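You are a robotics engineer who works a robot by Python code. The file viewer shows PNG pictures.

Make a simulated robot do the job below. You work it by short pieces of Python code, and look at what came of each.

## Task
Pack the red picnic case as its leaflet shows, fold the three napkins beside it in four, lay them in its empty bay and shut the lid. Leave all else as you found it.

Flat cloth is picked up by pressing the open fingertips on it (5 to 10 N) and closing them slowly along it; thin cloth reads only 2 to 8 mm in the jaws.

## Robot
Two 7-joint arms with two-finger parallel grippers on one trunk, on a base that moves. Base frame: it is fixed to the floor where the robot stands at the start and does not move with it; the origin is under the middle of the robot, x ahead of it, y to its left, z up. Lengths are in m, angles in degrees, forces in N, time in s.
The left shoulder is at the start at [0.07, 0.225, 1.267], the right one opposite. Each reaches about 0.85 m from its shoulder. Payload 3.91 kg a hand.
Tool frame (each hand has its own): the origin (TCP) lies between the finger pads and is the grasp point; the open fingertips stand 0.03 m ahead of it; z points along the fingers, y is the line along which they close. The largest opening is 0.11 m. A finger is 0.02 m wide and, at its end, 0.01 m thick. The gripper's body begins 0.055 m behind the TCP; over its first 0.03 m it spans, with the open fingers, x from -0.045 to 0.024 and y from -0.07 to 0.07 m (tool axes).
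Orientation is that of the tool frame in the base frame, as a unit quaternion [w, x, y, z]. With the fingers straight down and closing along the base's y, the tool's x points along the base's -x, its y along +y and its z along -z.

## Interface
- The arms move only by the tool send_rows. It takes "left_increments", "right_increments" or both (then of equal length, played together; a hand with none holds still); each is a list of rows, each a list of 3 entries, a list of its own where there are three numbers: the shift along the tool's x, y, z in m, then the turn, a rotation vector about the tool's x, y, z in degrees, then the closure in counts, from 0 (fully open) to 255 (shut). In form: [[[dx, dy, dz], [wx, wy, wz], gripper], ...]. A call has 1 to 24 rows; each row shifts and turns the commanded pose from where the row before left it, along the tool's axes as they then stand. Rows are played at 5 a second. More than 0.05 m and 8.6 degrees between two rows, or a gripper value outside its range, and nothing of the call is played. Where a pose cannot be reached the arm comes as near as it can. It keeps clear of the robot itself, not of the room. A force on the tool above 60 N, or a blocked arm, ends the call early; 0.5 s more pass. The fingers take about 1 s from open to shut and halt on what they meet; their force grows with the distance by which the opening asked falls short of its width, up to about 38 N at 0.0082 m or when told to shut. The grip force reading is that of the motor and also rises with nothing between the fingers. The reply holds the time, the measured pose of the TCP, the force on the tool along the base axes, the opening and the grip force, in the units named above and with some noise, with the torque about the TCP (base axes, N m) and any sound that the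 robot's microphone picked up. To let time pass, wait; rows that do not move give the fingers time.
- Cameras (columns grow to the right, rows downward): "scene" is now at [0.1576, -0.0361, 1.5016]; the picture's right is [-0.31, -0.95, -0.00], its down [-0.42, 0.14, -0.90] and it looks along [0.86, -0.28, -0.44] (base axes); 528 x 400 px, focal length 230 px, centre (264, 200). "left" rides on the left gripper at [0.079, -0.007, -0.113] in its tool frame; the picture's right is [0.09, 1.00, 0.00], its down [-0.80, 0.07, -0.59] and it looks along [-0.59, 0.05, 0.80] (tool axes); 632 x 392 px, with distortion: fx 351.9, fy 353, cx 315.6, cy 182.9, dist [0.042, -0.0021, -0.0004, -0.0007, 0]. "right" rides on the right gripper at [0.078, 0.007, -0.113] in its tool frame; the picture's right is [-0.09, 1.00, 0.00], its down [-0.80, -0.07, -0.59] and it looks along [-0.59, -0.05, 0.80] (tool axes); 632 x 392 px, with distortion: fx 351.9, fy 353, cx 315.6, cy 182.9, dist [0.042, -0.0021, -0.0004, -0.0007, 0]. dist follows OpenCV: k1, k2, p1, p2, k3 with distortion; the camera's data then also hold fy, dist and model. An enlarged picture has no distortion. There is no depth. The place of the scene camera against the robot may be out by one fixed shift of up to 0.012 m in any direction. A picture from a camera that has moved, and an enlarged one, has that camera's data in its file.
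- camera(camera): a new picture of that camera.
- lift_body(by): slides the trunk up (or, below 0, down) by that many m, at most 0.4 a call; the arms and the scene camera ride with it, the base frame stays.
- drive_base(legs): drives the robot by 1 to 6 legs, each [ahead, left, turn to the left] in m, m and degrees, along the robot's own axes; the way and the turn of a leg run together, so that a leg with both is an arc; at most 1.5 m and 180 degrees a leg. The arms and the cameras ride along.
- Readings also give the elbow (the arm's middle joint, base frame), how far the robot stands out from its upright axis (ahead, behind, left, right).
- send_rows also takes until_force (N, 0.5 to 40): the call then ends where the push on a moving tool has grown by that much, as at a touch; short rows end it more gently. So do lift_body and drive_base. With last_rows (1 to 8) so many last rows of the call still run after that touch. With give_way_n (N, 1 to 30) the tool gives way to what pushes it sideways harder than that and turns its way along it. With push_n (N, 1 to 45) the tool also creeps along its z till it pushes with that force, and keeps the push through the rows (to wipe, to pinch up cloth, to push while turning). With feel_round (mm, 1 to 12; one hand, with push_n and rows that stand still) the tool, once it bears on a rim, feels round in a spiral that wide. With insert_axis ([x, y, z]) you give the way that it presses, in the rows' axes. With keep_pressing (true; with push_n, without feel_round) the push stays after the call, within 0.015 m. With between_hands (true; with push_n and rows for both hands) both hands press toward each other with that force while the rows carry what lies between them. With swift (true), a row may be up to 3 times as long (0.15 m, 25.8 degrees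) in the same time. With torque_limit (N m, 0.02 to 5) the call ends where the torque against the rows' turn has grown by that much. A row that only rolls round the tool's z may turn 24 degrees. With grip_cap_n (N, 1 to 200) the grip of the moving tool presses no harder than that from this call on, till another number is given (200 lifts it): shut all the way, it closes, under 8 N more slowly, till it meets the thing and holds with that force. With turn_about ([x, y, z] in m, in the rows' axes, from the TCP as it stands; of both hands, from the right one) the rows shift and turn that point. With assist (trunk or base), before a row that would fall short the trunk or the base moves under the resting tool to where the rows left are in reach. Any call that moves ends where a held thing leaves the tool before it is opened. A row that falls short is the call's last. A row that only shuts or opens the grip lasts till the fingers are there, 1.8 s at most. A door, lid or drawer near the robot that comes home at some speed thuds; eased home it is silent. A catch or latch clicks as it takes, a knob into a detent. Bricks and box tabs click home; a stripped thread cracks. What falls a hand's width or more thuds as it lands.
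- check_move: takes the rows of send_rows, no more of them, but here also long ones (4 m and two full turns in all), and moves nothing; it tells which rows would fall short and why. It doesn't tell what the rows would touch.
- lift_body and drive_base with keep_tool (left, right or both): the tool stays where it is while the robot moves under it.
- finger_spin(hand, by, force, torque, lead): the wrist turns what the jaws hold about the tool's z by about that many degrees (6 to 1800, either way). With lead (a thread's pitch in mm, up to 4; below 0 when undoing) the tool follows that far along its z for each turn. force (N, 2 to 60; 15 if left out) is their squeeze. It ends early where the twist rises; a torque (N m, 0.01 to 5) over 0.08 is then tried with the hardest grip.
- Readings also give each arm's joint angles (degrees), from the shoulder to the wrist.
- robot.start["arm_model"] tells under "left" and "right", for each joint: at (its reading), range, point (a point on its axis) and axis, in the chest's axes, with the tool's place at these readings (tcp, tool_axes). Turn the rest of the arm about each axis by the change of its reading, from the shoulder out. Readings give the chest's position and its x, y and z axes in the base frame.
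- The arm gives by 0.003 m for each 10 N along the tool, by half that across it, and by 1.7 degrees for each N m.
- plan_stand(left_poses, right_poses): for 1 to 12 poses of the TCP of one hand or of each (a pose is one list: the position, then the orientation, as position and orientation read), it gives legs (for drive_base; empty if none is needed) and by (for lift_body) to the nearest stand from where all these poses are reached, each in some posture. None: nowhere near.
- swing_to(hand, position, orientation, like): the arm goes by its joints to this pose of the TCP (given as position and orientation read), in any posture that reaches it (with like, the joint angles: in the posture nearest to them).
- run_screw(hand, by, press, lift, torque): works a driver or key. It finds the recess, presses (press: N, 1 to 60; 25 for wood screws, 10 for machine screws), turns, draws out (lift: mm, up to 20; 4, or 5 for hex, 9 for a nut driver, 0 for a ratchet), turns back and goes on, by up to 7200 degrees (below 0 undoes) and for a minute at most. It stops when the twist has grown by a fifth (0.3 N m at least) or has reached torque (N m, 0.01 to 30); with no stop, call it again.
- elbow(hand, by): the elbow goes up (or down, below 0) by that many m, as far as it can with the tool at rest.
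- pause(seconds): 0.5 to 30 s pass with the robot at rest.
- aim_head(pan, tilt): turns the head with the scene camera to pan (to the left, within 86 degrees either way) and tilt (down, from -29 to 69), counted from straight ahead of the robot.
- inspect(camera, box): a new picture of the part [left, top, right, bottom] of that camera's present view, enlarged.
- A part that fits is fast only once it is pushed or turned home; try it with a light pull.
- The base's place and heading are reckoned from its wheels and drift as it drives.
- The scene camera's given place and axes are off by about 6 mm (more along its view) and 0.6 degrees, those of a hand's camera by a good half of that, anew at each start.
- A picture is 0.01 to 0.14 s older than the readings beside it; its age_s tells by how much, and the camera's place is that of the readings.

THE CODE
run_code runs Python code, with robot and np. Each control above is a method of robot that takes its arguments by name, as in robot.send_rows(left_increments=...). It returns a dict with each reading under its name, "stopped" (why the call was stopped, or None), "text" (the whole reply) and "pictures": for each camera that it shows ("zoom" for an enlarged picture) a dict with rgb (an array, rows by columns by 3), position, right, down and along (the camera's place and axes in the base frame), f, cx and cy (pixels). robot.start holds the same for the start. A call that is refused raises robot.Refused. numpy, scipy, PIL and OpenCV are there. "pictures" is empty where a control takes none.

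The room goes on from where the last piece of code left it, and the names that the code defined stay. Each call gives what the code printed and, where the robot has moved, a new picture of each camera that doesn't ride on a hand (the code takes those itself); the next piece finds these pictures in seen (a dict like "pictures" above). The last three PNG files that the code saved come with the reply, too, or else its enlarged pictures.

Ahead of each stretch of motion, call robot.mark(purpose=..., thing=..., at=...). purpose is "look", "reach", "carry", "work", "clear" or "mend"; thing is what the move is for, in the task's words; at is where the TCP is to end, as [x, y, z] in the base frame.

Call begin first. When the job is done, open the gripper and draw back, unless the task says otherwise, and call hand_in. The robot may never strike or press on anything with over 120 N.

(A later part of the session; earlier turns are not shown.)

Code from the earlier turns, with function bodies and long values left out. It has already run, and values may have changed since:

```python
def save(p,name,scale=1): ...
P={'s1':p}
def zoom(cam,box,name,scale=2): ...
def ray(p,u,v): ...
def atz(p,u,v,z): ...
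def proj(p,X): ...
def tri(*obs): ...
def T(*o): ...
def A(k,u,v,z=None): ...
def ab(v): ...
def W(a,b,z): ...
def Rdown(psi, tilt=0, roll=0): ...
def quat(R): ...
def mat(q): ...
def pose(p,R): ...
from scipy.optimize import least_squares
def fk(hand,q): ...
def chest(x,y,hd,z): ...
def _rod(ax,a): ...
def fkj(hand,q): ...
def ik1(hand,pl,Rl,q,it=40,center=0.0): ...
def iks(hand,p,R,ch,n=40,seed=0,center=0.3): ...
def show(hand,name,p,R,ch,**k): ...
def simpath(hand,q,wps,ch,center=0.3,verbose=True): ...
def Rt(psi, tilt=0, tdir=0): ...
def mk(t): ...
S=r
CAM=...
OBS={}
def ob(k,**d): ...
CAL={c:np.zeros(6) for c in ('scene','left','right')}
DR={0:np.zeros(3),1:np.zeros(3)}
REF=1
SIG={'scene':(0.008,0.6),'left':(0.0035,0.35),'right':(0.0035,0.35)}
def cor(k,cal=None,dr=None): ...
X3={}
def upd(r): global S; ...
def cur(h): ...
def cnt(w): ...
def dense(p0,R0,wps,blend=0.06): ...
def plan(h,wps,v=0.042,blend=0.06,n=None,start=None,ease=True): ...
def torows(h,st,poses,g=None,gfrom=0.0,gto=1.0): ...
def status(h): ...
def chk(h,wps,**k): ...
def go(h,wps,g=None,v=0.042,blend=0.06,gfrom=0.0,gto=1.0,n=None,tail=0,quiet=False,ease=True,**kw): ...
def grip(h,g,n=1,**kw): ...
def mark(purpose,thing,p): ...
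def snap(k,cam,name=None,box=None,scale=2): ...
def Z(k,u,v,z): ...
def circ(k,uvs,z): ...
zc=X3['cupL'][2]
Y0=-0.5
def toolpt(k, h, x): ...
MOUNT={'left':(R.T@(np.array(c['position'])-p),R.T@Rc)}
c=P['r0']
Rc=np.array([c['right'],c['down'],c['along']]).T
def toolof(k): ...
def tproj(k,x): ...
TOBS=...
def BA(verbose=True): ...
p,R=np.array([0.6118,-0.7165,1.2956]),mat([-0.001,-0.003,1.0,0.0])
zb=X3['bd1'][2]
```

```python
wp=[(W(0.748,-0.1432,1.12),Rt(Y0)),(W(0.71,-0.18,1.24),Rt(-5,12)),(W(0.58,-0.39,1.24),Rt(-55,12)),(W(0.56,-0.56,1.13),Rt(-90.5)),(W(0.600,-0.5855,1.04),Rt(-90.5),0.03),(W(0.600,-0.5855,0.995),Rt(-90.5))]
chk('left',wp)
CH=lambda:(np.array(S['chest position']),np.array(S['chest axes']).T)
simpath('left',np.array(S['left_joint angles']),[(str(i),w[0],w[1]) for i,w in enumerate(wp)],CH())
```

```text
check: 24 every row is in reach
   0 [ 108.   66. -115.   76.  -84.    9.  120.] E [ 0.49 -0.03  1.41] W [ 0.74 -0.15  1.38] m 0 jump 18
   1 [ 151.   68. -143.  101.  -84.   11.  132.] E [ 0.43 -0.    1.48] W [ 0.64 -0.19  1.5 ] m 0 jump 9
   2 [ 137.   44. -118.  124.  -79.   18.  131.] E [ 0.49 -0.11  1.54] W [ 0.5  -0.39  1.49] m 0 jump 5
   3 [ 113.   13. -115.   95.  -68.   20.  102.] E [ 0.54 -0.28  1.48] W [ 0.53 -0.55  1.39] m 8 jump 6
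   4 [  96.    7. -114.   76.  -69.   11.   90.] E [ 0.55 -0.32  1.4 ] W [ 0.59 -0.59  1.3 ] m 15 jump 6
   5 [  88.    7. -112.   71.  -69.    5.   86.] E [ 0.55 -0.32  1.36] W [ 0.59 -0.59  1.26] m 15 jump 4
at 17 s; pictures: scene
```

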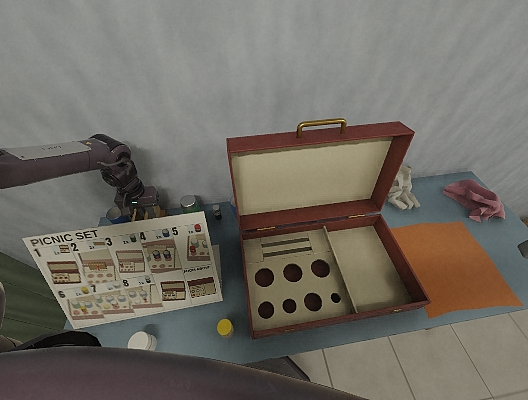

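```python
mark('carry','first board',W(0.600,-0.5855,0.935))
go('left',wp,v=0.046)
snap('l7','left','l.png')
snap('s7','scene','z1.png',[235,205,335,281])
snap('r7','right','z2.png',[430,0,632,150])
```

```text
left t 23.1 pos [ 0.6021 -0.5859  0.9962] F [0.9, 0.1, 0.2] w 0.0095 gf 38.2 q [98.7, 3.1, -127.9, 76.5, -54.8, 16.4, 96.8] E [ 0.54  -0.34   1.411] stop None
    ["left joints allow a turn about the tool's z of: [280.0, -90.0]"]
    err mm [ 2.1 -0.4  1.2] deg 0.24
at 23 s; pictures: scene, l.png, z1.png, z2.png
```

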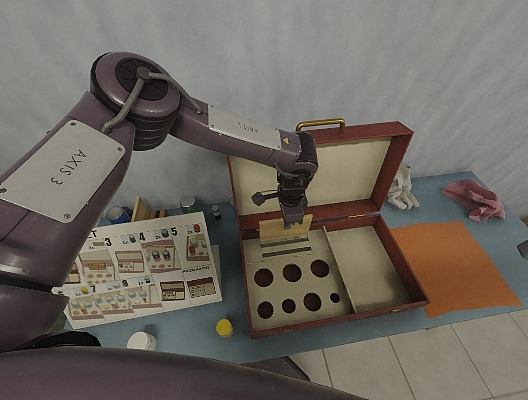

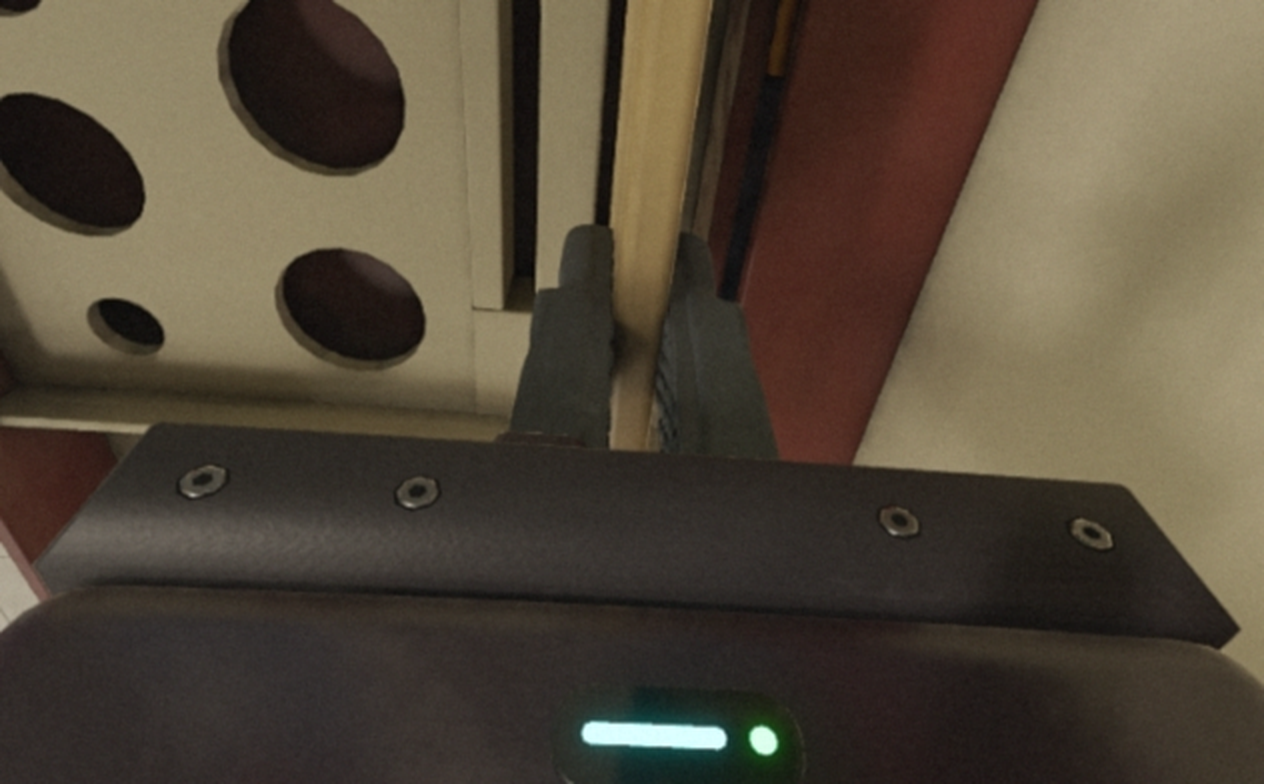

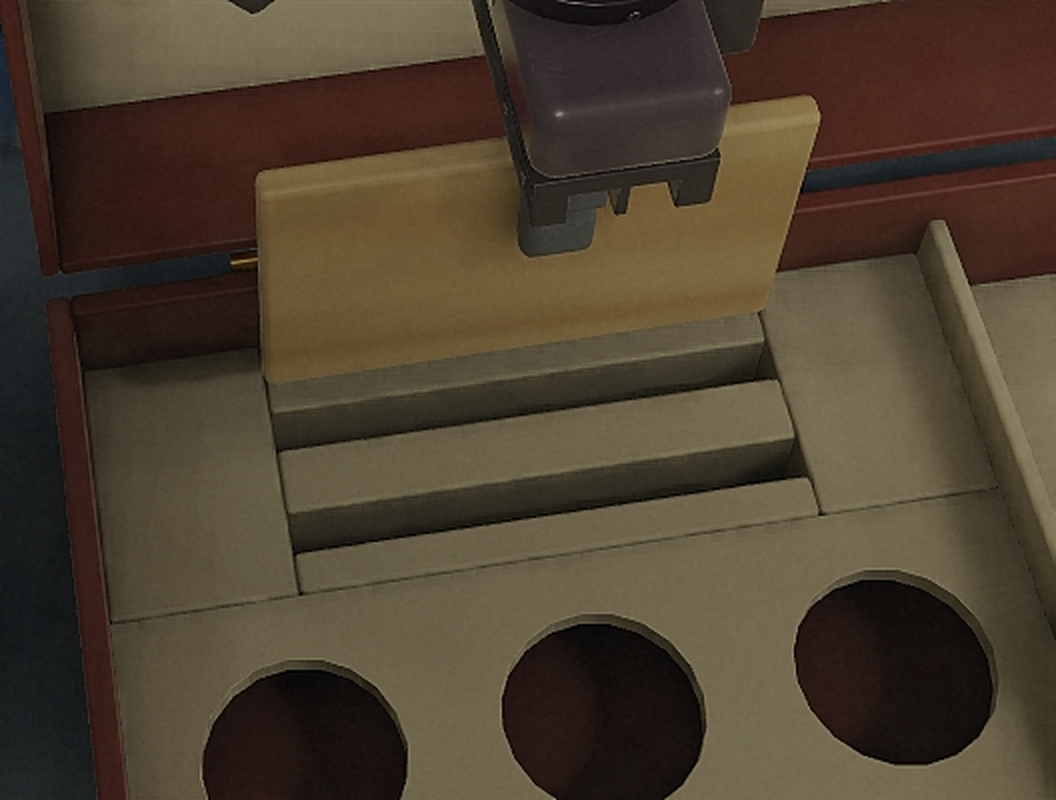

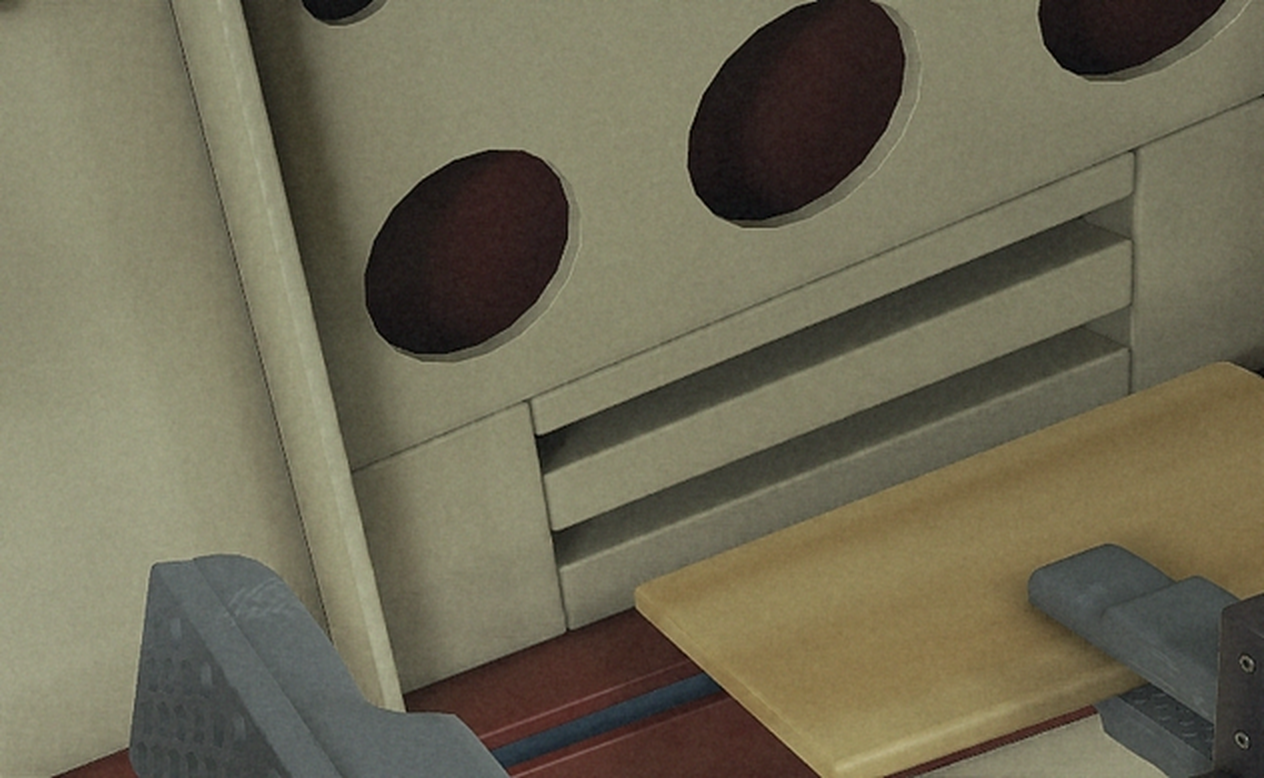

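```python
ob('l7',A3=(351,308),B4=(126,326),pFR=(472,309),s1FR=(503,311),hL2=(774,76))
ob('s7',bBL=(266,384),bBR=(768,310),pFL=(300,595),pFR=(820,514),s1FL=(295,553),s1FR=(809,477),s1BL=(289,514),s1BR=(796,438),s2FL=(279,451),s2FR=(779,379),s2BL=(273,413),s2BR=(765,341),A3=(896,667))
ob('r7',bBR=(633,588),bBL=(1228,359),pFR=(530,401),pFL=(1135,151),s1FR=(535,436),s1BR=(543,474),s2FR=(553,532),s2BR=(559,569),s1FL=(1134,196),s1BL=(1133,240),s2FL=(1132,305),s2BL=(1131,349),A3=(473,256))
BA()
for n in ['bBL','bBR','s2FL','s2FR','s2BL','s2BR','s1FL','s1FR','s1BL','s1BR','A1','A2','A3','B1','B2','B3','B4']: print(n,ab(X3[n]))
print(ab(cur('left')[0]))
print('slot edge',Z('l7',609,0,.855),Z('l7',594,222,.855), 'slot1',Z('l7',541,0,.855),Z('l7',535,280,.855))
```

```text
rms 0.5829838464469589 outliers [('l7', 'pFR', array([ 1.1, -2.8])), ('l7', 's1FR', array([ 1. , -2.8])), ('s1', 'lidTRo', array([-0.9, -2.7])), [0.8, 0.4], [-0.5, 0.2], [0.5, 0.4], [-0.3, 0.2], [-0.4, 1.0], [-0.0, 0.6], [0.1, -0.1], [-0.2, -0.1], [0.1, 0.2], [0.0, 1.5]]
scene [0.0062 0.0052 0.0033] [0.2786 0.1072 0.3096]
left [-0.002   0.0006  0.0015] [ 0.122   0.4779 -0.069 ]
right [ 0.0004 -0.0002 -0.0032] [ 0.5587  0.1642 -0.0245]
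{0: array([ 0.0004, -0.0017,  0.0012]), 1: array([0., 0., 0.])}
bBL [ 0.5982 -0.5022  0.8921]
bBR [ 0.597  -0.6618  0.8919]
s2FL [ 0.592  -0.5045  0.8572]
s2FR [ 0.5909 -0.6686  0.8555]
s2BL [ 0.6061 -0.5048  0.8572]
s2BR [ 0.6046 -0.6688  0.8559]
s1FL [ 0.5575 -0.5041  0.8567]
s1FR [ 0.5553 -0.6687  0.8562]
s1BL [ 0.5709 -0.5045  0.8572]
s1BR [ 0.5697 -0.6683  0.8552]
A1 [ 0.4936 -0.4964  0.8551]
A2 [ 0.4924 -0.586   0.8557]
A3 [ 0.4916 -0.6761  0.8549]
B1 [ 0.4012 -0.4858  0.8556]
B2 [ 0.4005 -0.5536  0.8553]
B3 [ 0.3995 -0.6234  0.8552]
B4 [ 0.3991 -0.6913  0.8555]
[ 0.6021 -0.5859  0.9962]
slot edge [ 0.5912 -0.5507  0.855 ] [ 0.5906 -0.6273  0.855 ] slot1 [ 0.5695 -0.5527  0.855 ] [ 0.5679 -0.6549  0.855 ]
at 23 s; pictures: none, as the robot has not moved
```

```python
go('left',[(W(0.598,-0.5906,0.978),Rt(-90.4)),(W(0.598,-0.5906,0.968),Rt(-90.4))],v=0.015,blend=0.005)
go('left',[(W(0.598,-0.5906,0.922),Rt(-90.4))],v=0.012,until_force=6,ease=False)
snap('s8','scene','z1.png',[235,205,335,281])
```

```text
left t 24.0 pos [ 0.5974 -0.5904  0.968 ] F [0.8, 1.3, 0.1] w 0.0095 gf 38.0 q [93.3, 2.3, -126.0, 72.7, -56.1, 12.9, 94.5] E [ 0.541 -0.344  1.383] stop None
    ["left joints allow a turn about the tool's z of: [280.0, -90.0]"]
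    err mm [-0.6  0.2  0. ] deg 0.16
left t 25.0 pos [ 0.5972 -0.5911  0.9636] F [0.4, 1.3, -1.1] w 0.0095 gf 37.5 q [92.6, 2.0, -126.1, 71.9, -55.9, 12.7, 94.1] E [ 0.54  -0.346  1.379] stop stopped in row 1 (left hand): the force on the tool changed by as much as was asked; the commanded pose now lies on the row's line, as far along as the tool got
    ["left joints allow a turn about the tool's z of: [280.0, -100.0]", "stopped in row 1 (left hand): the force on the tool changed by as much as was asked; the commanded pose now lies on the row's line, as far along as the tool got"]
    err mm [-0.8 -0.5 41.6] deg 0.16
at 25 s; pictures: scene, z1.png
```

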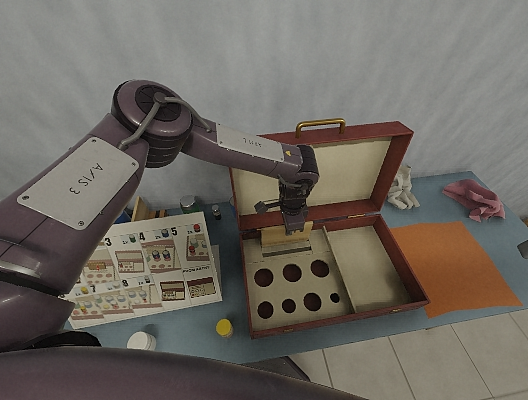

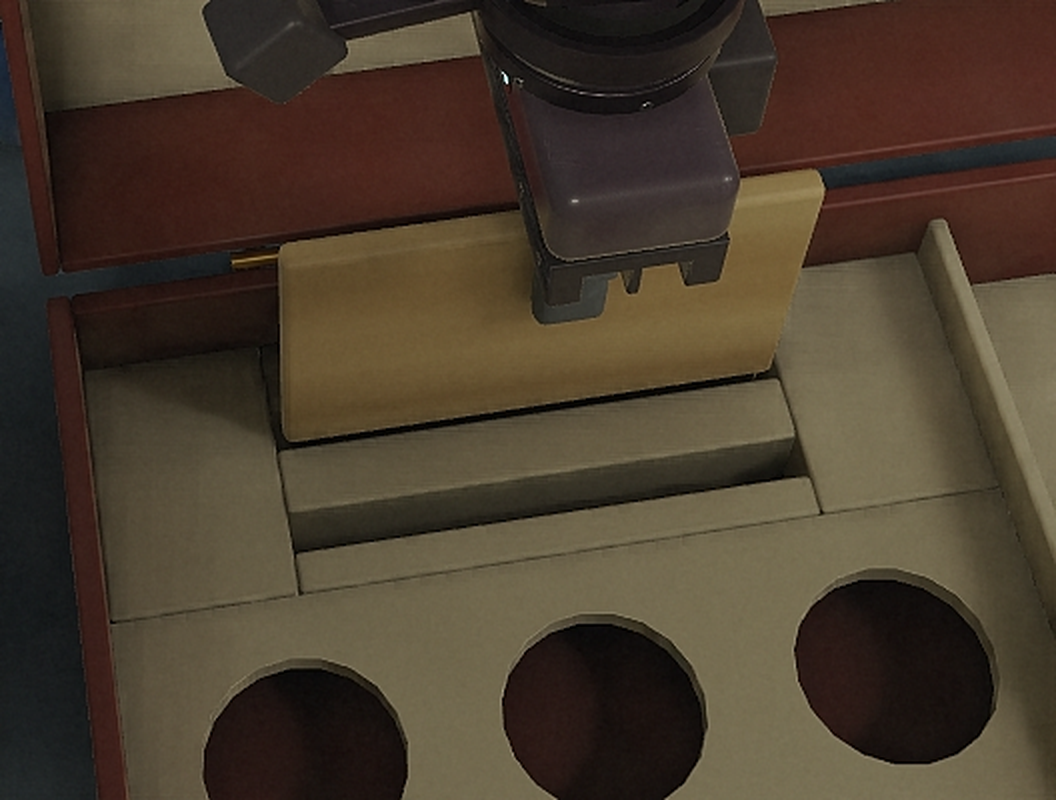

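```python
go('left',[(W(0.5978,-0.5906,0.922),Rt(-90.4))],v=0.008,until_force=10,ease=False)
snap('s8','scene','z1.png',[235,205,335,281])
```

```text
left t 27.3 pos [ 0.5983 -0.5911  0.9317] F [0.8, 0.9, 1.9] w 0.0095 gf 38.1 q [88.2, 0.5, -127.3, 67.2, -54.1, 11.7, 92.3] E [ 0.536 -0.353  1.356] stop stopped in row 6 (left hand): the force on the tool changed by as much as was asked; the commanded pose now lies on the row's line, as far along as the tool got
    ["left joints allow a turn about the tool's z of: [280.0, -100.0]", "stopped in row 6 (left hand): the force on the tool changed by as much as was asked; the commanded pose now lies on the row's line, as far along as the tool got"]
    err mm [ 0.5 -0.5  9.7] deg 0.16
at 27 s; pictures: scene, z1.png
```

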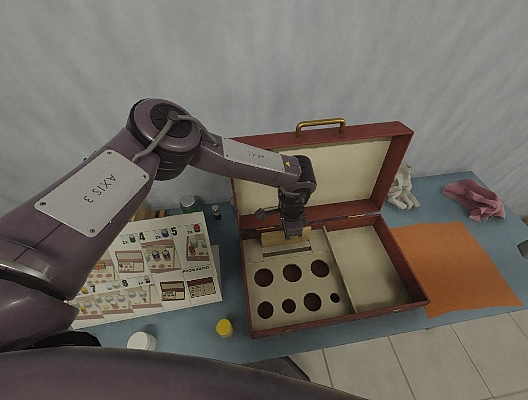

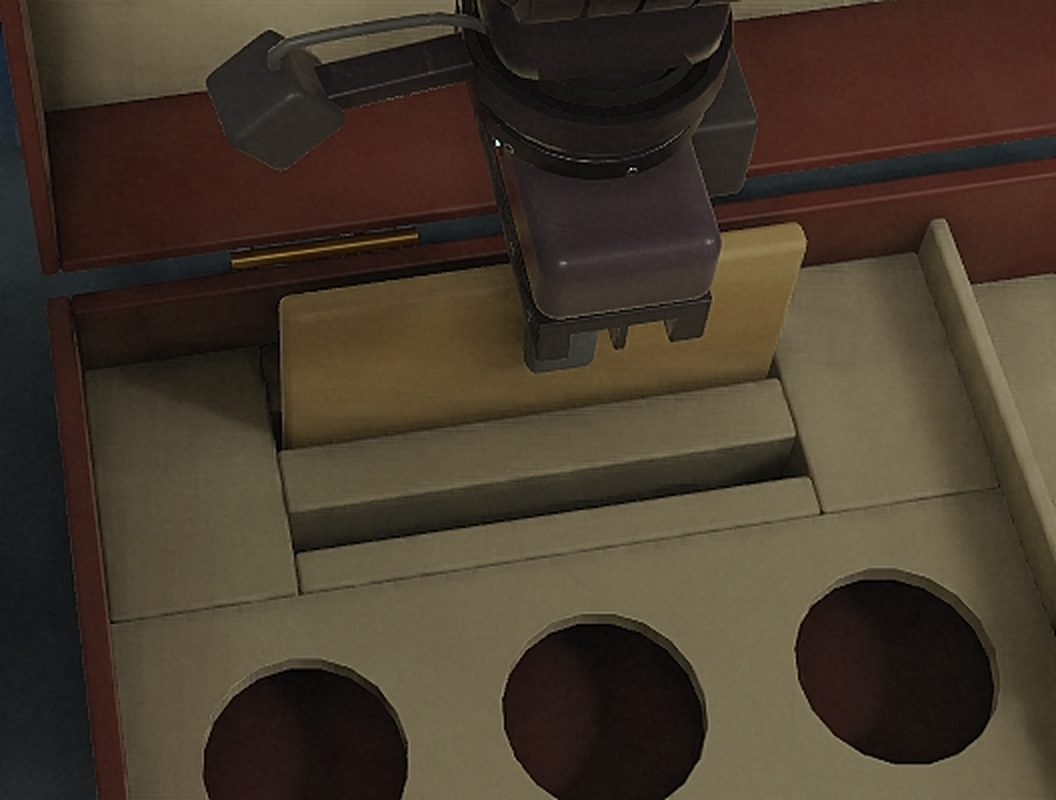

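```python
mark('clear','first board',W(0.598,-0.591,1.0))
grip('left',cnt(0.03))
mark('reach','second board',W(0.748,-0.1027,0.932))
wp=[(W(0.598,-0.591,1.02),Rt(-90.4),0.04),(W(0.57,-0.42,1.16),Rt(-55,5)),(W(0.70,-0.16,1.18),Rt(-5,8)),(W(0.748,-0.1027,1.08),Rt(Y0),0.04),(W(0.748,-0.1027,0.985),Rt(Y0))]
r=chk('left',wp)
if 'every row' in r['text']:
    go('left',wp,v=0.047)
    snap('l9','left','l.png',[160,0,480,198])
```

```text
left t 28.0 pos [ 0.5982 -0.5916  0.9319] F [1.3, 0.6, 2.4] w 0.0305 gf 0.1 q [88.2, 0.4, -127.3, 67.1, -54.2, 11.7, 92.2] E [ 0.536 -0.353  1.355] stop None
    ["left joints allow a turn about the tool's z of: [280.0, -100.0]"]
check: 21 every row is in reach
left t 32.9 pos [ 0.7502 -0.1025  0.9822] F [0.4, 1.4, 0.6] w 0.0305 gf 0.0 q [93.4, 63.8, -123.6, 67.7, -62.0, 12.5, 117.3] E [ 0.495 -0.042  1.374] stop None
    ["left joints allow a turn about the tool's z of: [290.0, -60.0]"]
    err mm [ 2.2  0.2 -2.8] deg 0.25
at 33 s; pictures: scene, l.png
```

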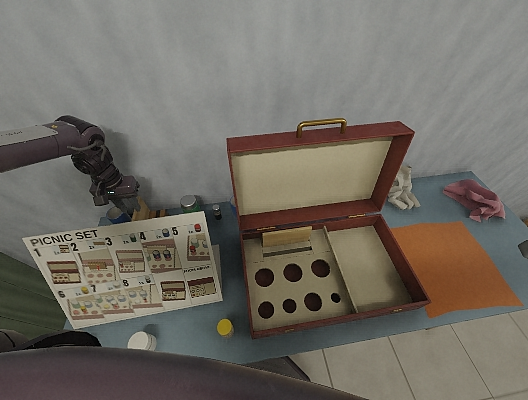

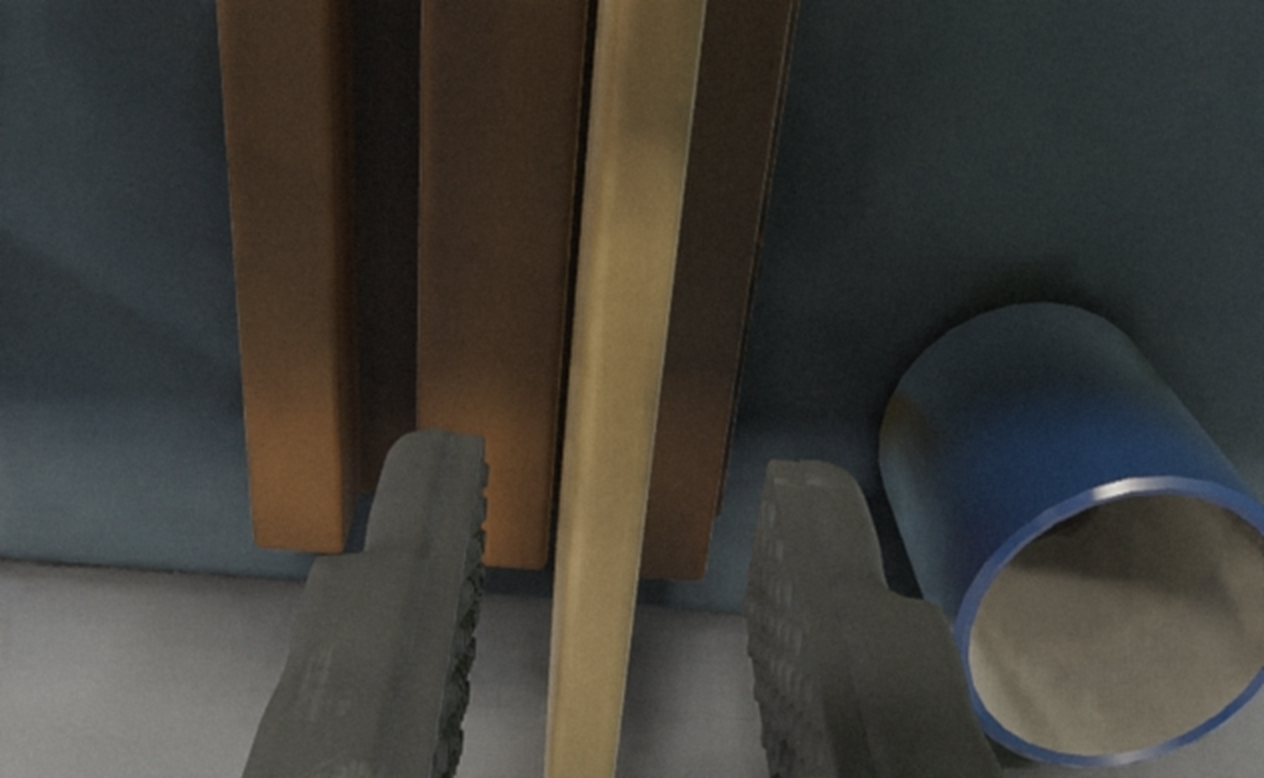

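```python
def refresh():
    r=robot.camera(camera='scene')
    if 'left_position' in r: upd(r)
    return r
r=refresh(); print(list(r.keys())); status('left')
print(Z('l9',601,0,zb),Z('l9',707,0,zb),Z('l9',545,777,zb),Z('l9',613,777,zb))
go('left',[(W(0.748,-0.1027,0.932),Rt(Y0))],v=0.02)
grip('left',255)
mark('carry','second board',W(0.5633,-0.5906,0.932))
wp=[(W(0.748,-0.1027,1.12),Rt(Y0)),(W(0.71,-0.15,1.24),Rt(-5,12)),(W(0.58,-0.39,1.24),Rt(-55,12)),(W(0.54,-0.56,1.13),Rt(-90.4)),(W(0.5633,-0.5906,1.04),Rt(-90.4),0.03),(W(0.5633,-0.5906,0.98),Rt(-90.4))]
r=chk('left',wp)
if 'every row' in r['text'] and 0.006<S['left_grip_width']<0.012:
    go('left',wp,v=0.046)
    snap('s10','scene','z1.png',[235,205,335,281])
    snap('r10','right','z2.png',[430,0,632,150])
```

```text
['stopped', 'text', 'taken', 'pictures']
left t 32.9 pos [ 0.7502 -0.1025  0.9822] F [0.4, 1.4, 0.6] w 0.0305 gf 0.0 q [93.4, 63.8, -123.6, 67.7, -62.0, 12.5, 117.3] E [ 0.495 -0.042  1.374] stop None
    ["left joints allow a turn about the tool's z of: [290.0, -60.0]"]
[ 0.6986 -0.1088  0.9325] [ 0.6977 -0.0978  0.9325] [ 0.8023 -0.1092  0.9325] [ 0.8016 -0.0992  0.9325]
left t 34.0 pos [ 0.7479 -0.1026  0.932 ] F [1.3, 0.2, 1.1] w 0.0305 gf 0.2 q [84.9, 60.7, -122.6, 63.3, -54.8, 13.4, 118.4] E [ 0.503 -0.054  1.351] stop None
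    ["left joints allow a turn about the tool's z of: [300.0, -60.0]"]
    err mm [-0.1  0.1  0. ] deg 0.19
left t 34.9 pos [ 0.7481 -0.1032  0.9319] F [1.8, 1.2, 0.6] w 0.0095 gf 38.1 q [84.9, 60.6, -122.6, 63.2, -54.8, 13.4, 118.4] E [ 0.503 -0.054  1.351] stop None
    ["left joints allow a turn about the tool's z of: [300.0, -60.0]"]
check: 24 left hand would fall short: row 8, 9 (row 8: joint 3, 5 at its end (1 is at the shoulder); short by 0.007 m and 1.0 degrees; another posture of the arm reaches the last pose; with assist the robot looks for a place from which the rows are in reach)
at 35 s; pictures: scene
```

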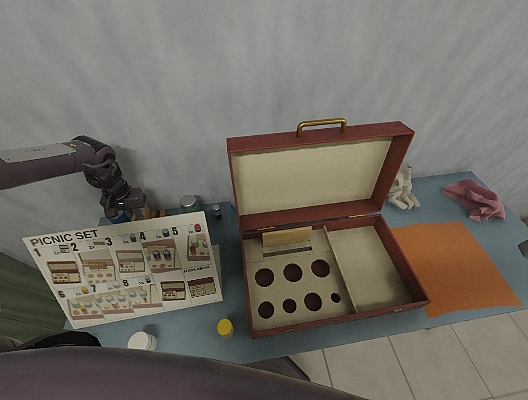

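```python
wp=[(W(0.748,-0.1027,1.11),Rt(Y0)),(W(0.70,-0.18,1.235),Rt(-8,15)),(W(0.58,-0.39,1.24),Rt(-55,12)),(W(0.54,-0.56,1.13),Rt(-90.4)),(W(0.5633,-0.5906,1.04),Rt(-90.4),0.03),(W(0.5633,-0.5906,0.98),Rt(-90.4))]
r=chk('left',wp)
if 'every row' in r['text']:
    go('left',wp,v=0.046)
    snap('s10','scene','z1.png',[235,205,335,281])
    snap('r10','right','z2.png',[430,0,632,150])
```

```text
check: 24 every row is in reach
left t 40.6 pos [ 0.5629 -0.5901  0.9811] F [-0.3, 0.5, 0.0] w 0.0095 gf 38.2 q [98.1, 1.8, -127.9, 81.8, -53.4, 12.8, 102.5] E [ 0.538 -0.346  1.407] stop None
    ["left joints allow a turn about the tool's z of: [290.0, -80.0]"]
    err mm [-0.4  0.5  1.1] deg 0.13
at 41 s; pictures: scene, z1.png, z2.png
```

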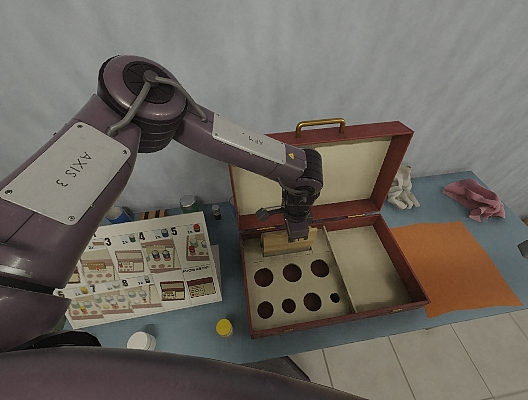

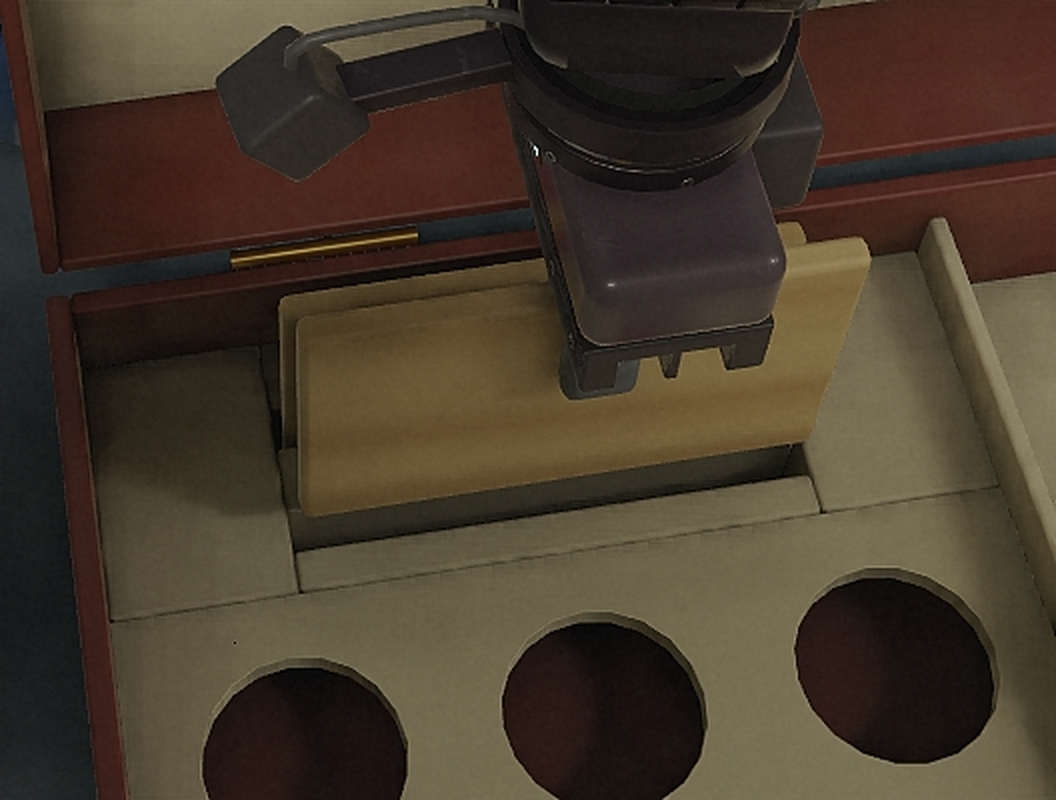

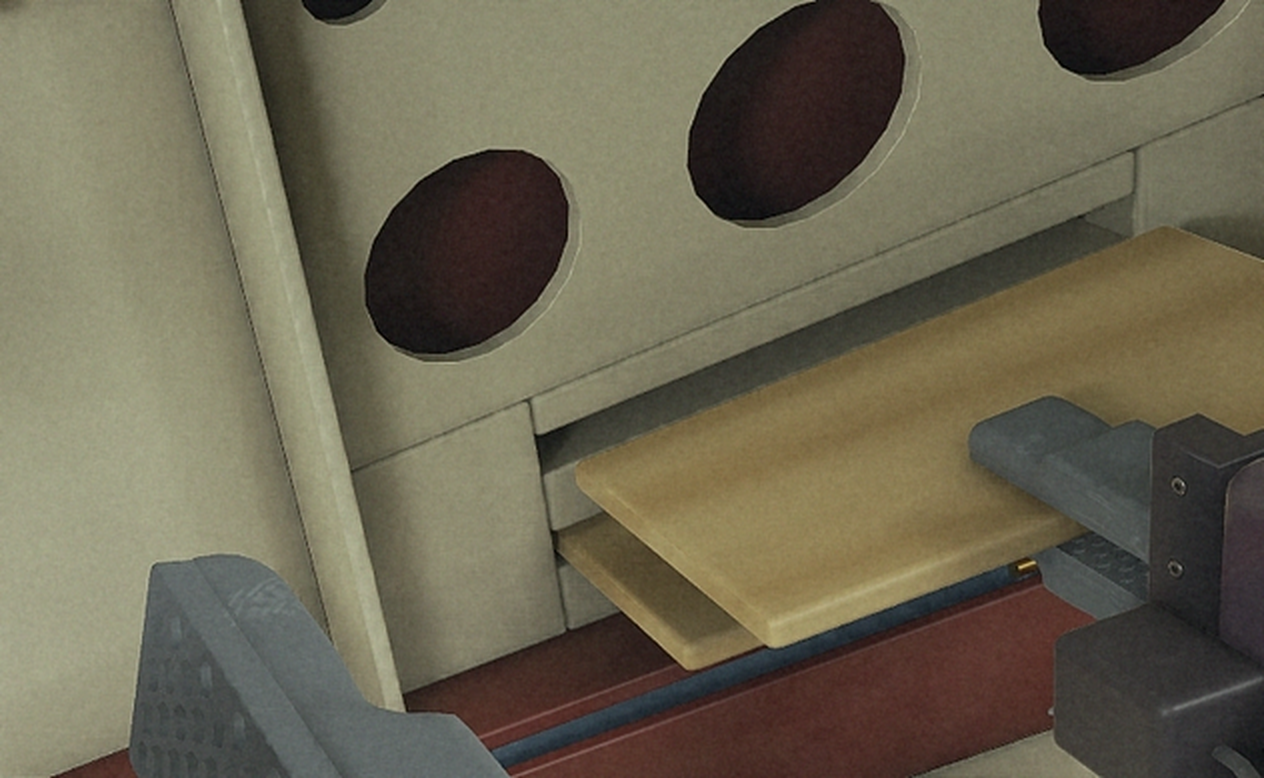

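```python
def TR(*o):
    X,e=tri(*[(cor(k),u/2,v/2) for k,u,v in o]); return ab(X),e
L_,R_=TR(('s10',300,519),('r10',1168,223)),TR(('s10',808,440),('r10',573,464)); print(L_,R_)
c=(L_[0]+R_[0])/2; slot=np.mean([ab(X3[n]) for n in ('s1FL','s1FR','s1BL','s1BR')],0); p=ab(cur('left')[0])
tb=p[1]+slot[1]-c[1]; ta=0.5*(p[0]+slot[0]-(c[0]+0.005)+slot[0]); print(ta,tb)
assert abs(tb+0.5906)<0.004 and abs(ta-0.5633)<0.003
go('left',[(W(ta,tb,0.969),Rt(-90.4))],v=0.008)
go('left',[(W(ta,tb,0.925),Rt(-90.4))],v=0.008,until_force=10,ease=False)
snap('s10','scene','z1.png',[235,205,335,281])
```

```text
(array([ 0.5604, -0.5063,  0.8738]), [0.0, 0.0]) (array([ 0.5592, -0.666 ,  0.8739]), [0.0001, 0.0001])
0.5624134300681043 -0.5903372162639648
left t 41.5 pos [ 0.5623 -0.5899  0.9688] F [1.2, 0.2, 0.1] w 0.0095 gf 38.0 q [96.5, 1.2, -128.6, 80.5, -52.7, 12.0, 102.1] E [ 0.538 -0.349  1.398] stop None
    ["left joints allow a turn about the tool's z of: [290.0, -90.0]"]
    err mm [-0.1  0.4 -0.2] deg 0.13
left t 43.9 pos [ 0.5621 -0.5912  0.932 ] F [1.2, 1.5, 1.0] w 0.0095 gf 37.9 q [89.6, 0.4, -127.6, 74.7, -53.1, 8.6, 98.3] E [ 0.536 -0.353  1.363] stop stopped in row 6 (left hand): the force on the tool changed by as much as was asked; the commanded pose now lies on the row's line, as far along as the tool got
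    ["left joints allow a turn about the tool's z of: [280.0, -90.0]", "stopped in row 6 (left hand): the force on the tool changed by as much as was asked; the commanded pose now lies on the row's line, as far along as the tool got"]
    err mm [-0.3 -0.9  7. ] deg 0.13
at 44 s; pictures: scene, z1.png
```

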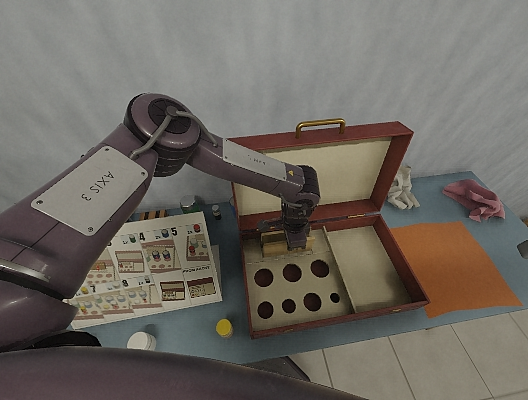

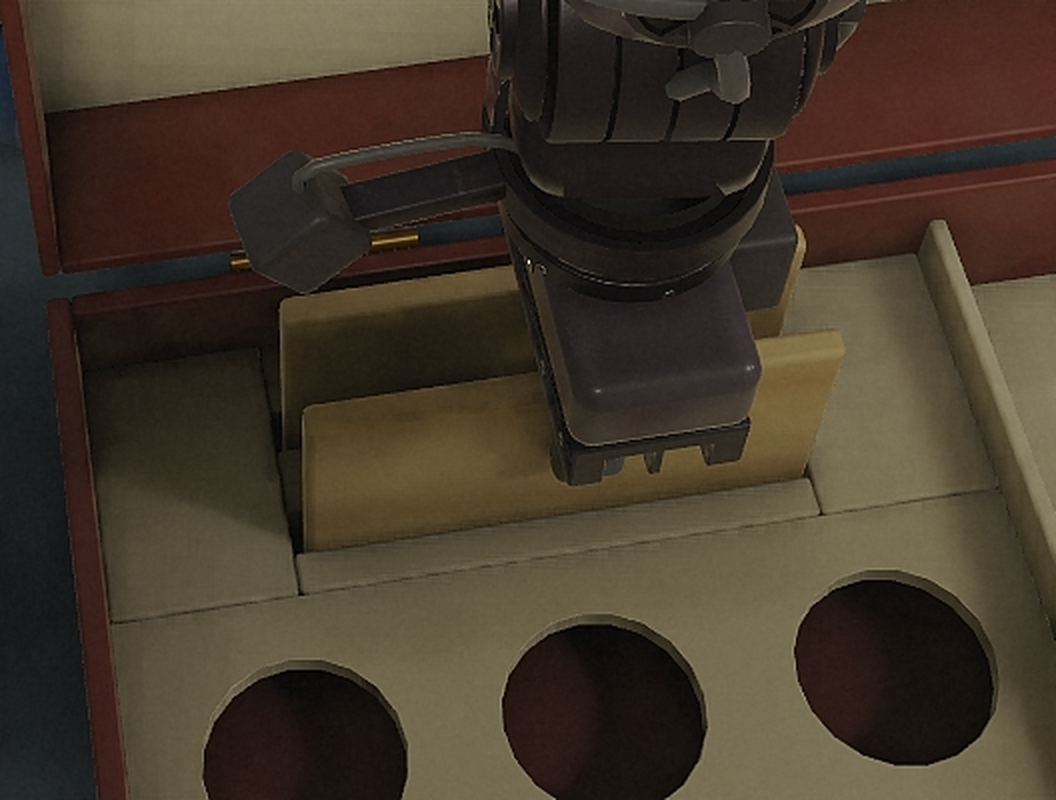

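```python
mark('clear','second board',W(0.562,-0.591,1.0))
grip('left',cnt(0.018))
mark('reach','green flask',W(0.7665,-0.277,0.915))
wp=[(W(0.562,-0.591,1.02),Rt(-90.4),0.04),(W(0.56,-0.42,1.16),Rt(-55,5)),(W(0.70,-0.27,1.18),Rt(-15,8)),(W(0.7665,-0.277,1.09),Rt(0),0.04),(W(0.7665,-0.277,1.0),Rt(0))]
r=chk('left',wp)
if 'every row' in r['text']:
    go('left',wp,v=0.047,g=cnt(0.085),gfrom=0.25,gto=0.7)
    snap('l11','left','l.png')
    snap('l11a','left','z1.png',[0,0,320,198])
```

```text
left t 44.5 pos [ 0.5622 -0.5904  0.9321] F [1.8, 0.7, 3.1] w 0.0185 gf 0.1 q [89.6, 0.6, -127.6, 74.5, -53.2, 9.2, 98.0] E [ 0.536 -0.352  1.363] stop None
    ["left joints allow a turn about the tool's z of: [280.0, -90.0]"]
check: 19 every row is in reach
left t 48.8 pos [ 0.766  -0.277   0.9989] F [0.2, 1.7, 0.7] w 0.0851 gf 0.2 q [94.2, 45.2, -121.9, 69.9, -62.8, 12.1, 138.3] E [ 0.543 -0.126  1.384] stop None
    ["left joints allow a turn about the tool's z of: [320.0, -40.0]"]
    err mm [-0.5  0.  -1.1] deg 0.51
at 49 s; pictures: scene, l.png, z1.png
```

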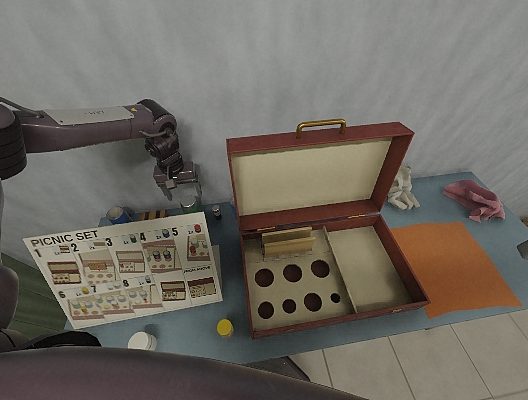

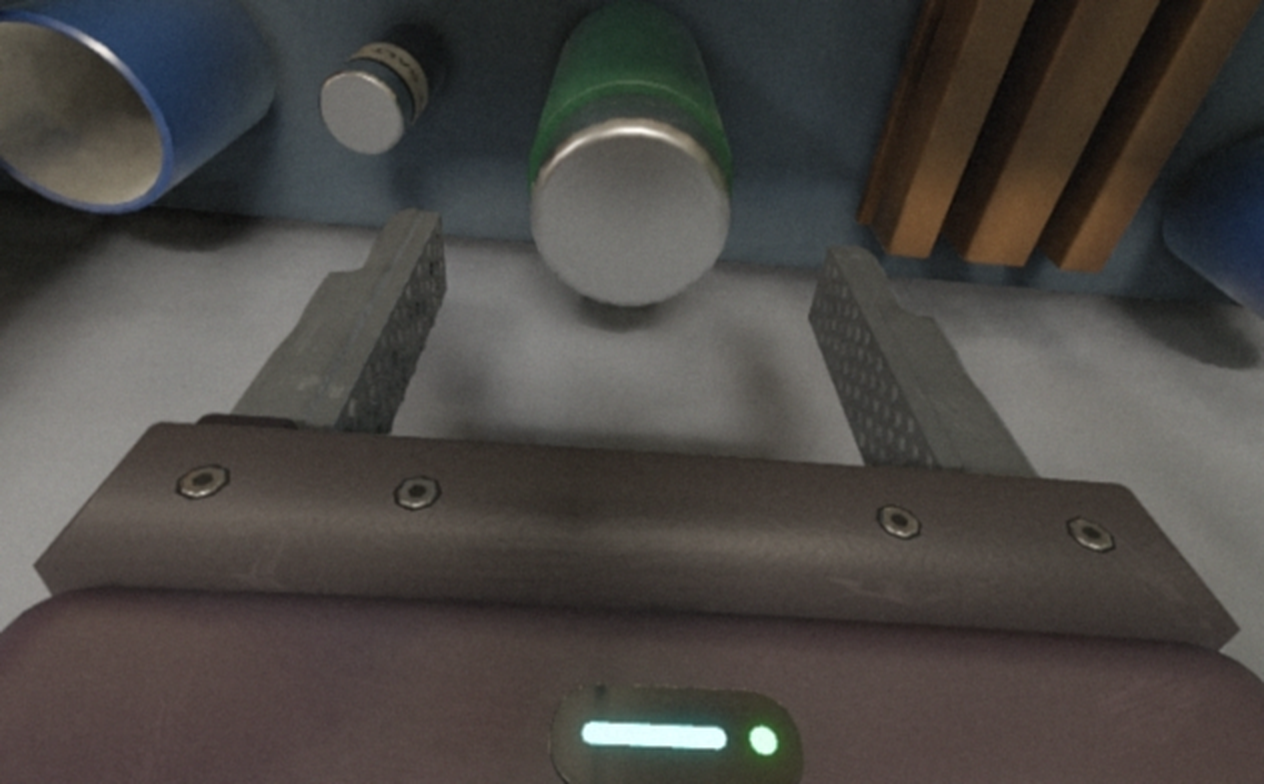

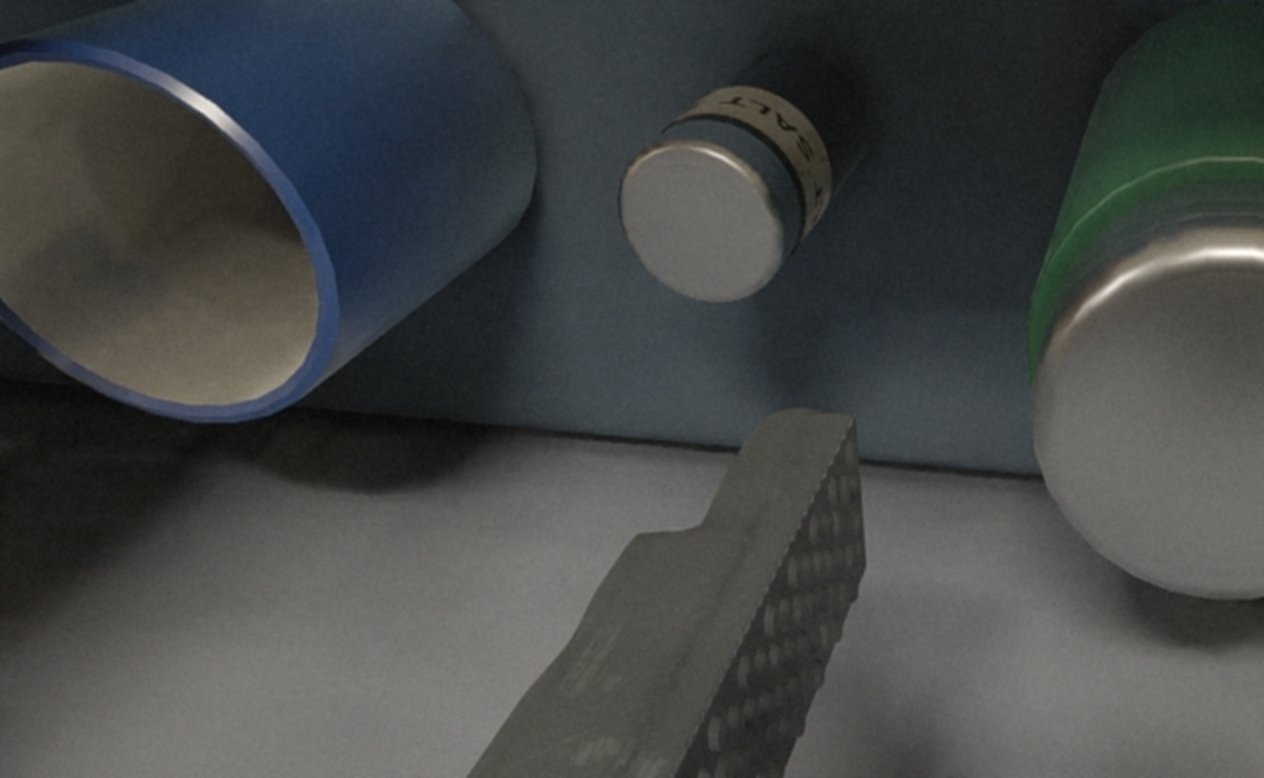

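```python
ob('l11a',shaker=(704,221))
BA(False)
for n in ['flask','shaker','cupL','A1','A2','A3','B4','lidBL','lidTLo','lidTLi']: print(n,ab(X3[n]))
fl11=[(531,210),(560,275),(628,305),(700,278),(731,215),(700,147),(635,120),(565,146)]
fl4=[(690,140),(810,264),(901,180),(780,56),(725,230),(870,95)]
for z in (0.938,0.942,0.946): print(z,circ('l11',fl11,z)[:2],circ('l4a',fl4,z)[:2])
c11=[(40,40),(140,62),(250,137),(315,222),(339,300),(312,388),(220,421),(110,395),(0,320)]
c4=[(83,25),(110,102),(170,158),(240,177),(303,150),(316,100),(272,8)]
for z in (0.892,0.897,0.902): print(z,circ('l11a',c11,z)[:2],circ('l4a',c4,z)[:2])
print(circ('l11a',[(619,200),(660,282),(720,302),(790,245),(760,170),(690,140)],X3['shaker'][2]))
print('A1',circ('za',[(136,417),(204,484),(272,417),(204,348),(156,369),(253,465)],0.8555))
print('wall/table edge',Z('l11a',600,437,.818),Z('l11',1100,297,.818))
```

```text
flask [ 0.7648 -0.2779  0.943 ]
shaker [ 0.7653 -0.3629  0.8838]
cupL [ 0.7894 -0.015   0.8995]
A1 [ 0.4935 -0.4964  0.855 ]
A2 [ 0.4924 -0.586   0.8556]
A3 [ 0.4916 -0.676   0.8548]
B4 [ 0.3991 -0.6913  0.8554]
lidBL [ 0.6462 -0.4387  0.8957]
lidTLo [ 0.7671 -0.4408  1.177 ]
lidTLi [ 0.6962 -0.4401  1.1902]
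0.938 (array([ 0.7681, -0.2777]), np.float64(0.026)) (array([ 0.7676, -0.2782]), np.float64(0.0263))
0.942 (array([ 0.7662, -0.2779]), np.float64(0.0254)) (array([ 0.7661, -0.2774]), np.float64(0.026))
0.946 (array([ 0.7644, -0.2781]), np.float64(0.0248)) (array([ 0.7646, -0.2766]), np.float64(0.0257))
0.892 (array([ 0.7746, -0.4484]), np.float64(0.0295)) (array([ 0.7741, -0.4476]), np.float64(0.0296))
0.897 (array([ 0.7726, -0.4447]), np.float64(0.0288)) (array([ 0.7723, -0.4446]), np.float64(0.0292))
0.902 (array([ 0.7706, -0.4409]), np.float64(0.0281)) (array([ 0.7706, -0.4416]), np.float64(0.0289))
(array([ 0.7656, -0.3626]), np.float64(0.0132), array([ 0.0002,  0.0002, -0.0004,  0.0002,  0.0002, -0.0004]))
A1 (array([ 0.494 , -0.4967]), np.float64(0.0301), array([ 0.    , -0.0001, -0.0003,  0.0002, -0.0002,  0.0003]))
wall/table edge [ 0.8389 -0.4149  0.818 ] [ 0.8435 -0.0463  0.818 ]
at 49 s; pictures: none, as the robot has not moved
```

```python
go('left',[(W(0.7662,-0.2778,0.912),Rt(0))],v=0.03)
grip('left',255)
mark('carry','green flask',W(0.4936,-0.4965,0.922))
wp=[(W(0.7662,-0.2778,1.10),Rt(0)),(W(0.70,-0.28,1.225),Rt(-10,14)),(W(0.56,-0.40,1.22),Rt(-50,10)),(W(0.4936,-0.4965,1.08),Rt(-70),0.05),(W(0.4936,-0.4965,0.97),Rt(-70))]
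r=chk('left',wp)
if 'every row' in r['text'] and 0.05<S['left_grip_width']<0.06:
    go('left',wp,v=0.046)
    snap('s12','scene','z1.png',[215,225,315,301])
    snap('r12','right','z2.png',[430,0,632,150])
    snap('l12','left','l.png')
```

```text
left t 49.9 pos [ 0.7653 -0.2785  0.9114] F [0.6, 0.9, 1.4] w 0.0851 gf 0.2 q [81.5, 38.8, -121.1, 57.9, -54.7, 12.6, 136.4] E [ 0.549 -0.156  1.332] stop None
    ["left joints allow a turn about the tool's z of: [320.0, -50.0]"]
    err mm [-0.9 -0.7 -0.6] deg 0.34
left t 51.0 pos [ 0.7657 -0.2781  0.9116] F [0.7, -1.0, 0.9] w 0.0575 gf 38.1 q [81.5, 38.7, -121.1, 57.5, -54.8, 12.9, 136.1] E [ 0.549 -0.157  1.332] stop None
    ["left joints allow a turn about the tool's z of: [320.0, -50.0]"]
check: 22 every row is in reach
left t 56.0 pos [ 0.494  -0.4972  0.9696] F [1.2, 0.1, -2.3] w 0.0575 gf 37.6 q [97.3, 16.7, -126.9, 107.4, -54.6, -3.3, 128.9] E [ 0.558 -0.271  1.401] stop None
    ["left joints allow a turn about the tool's z of: [310.0, -50.0]"]
    err mm [ 0.4 -0.7 -0.4] deg 0.04
at 56 s; pictures: scene, z1.png, z2.png, l.png
```

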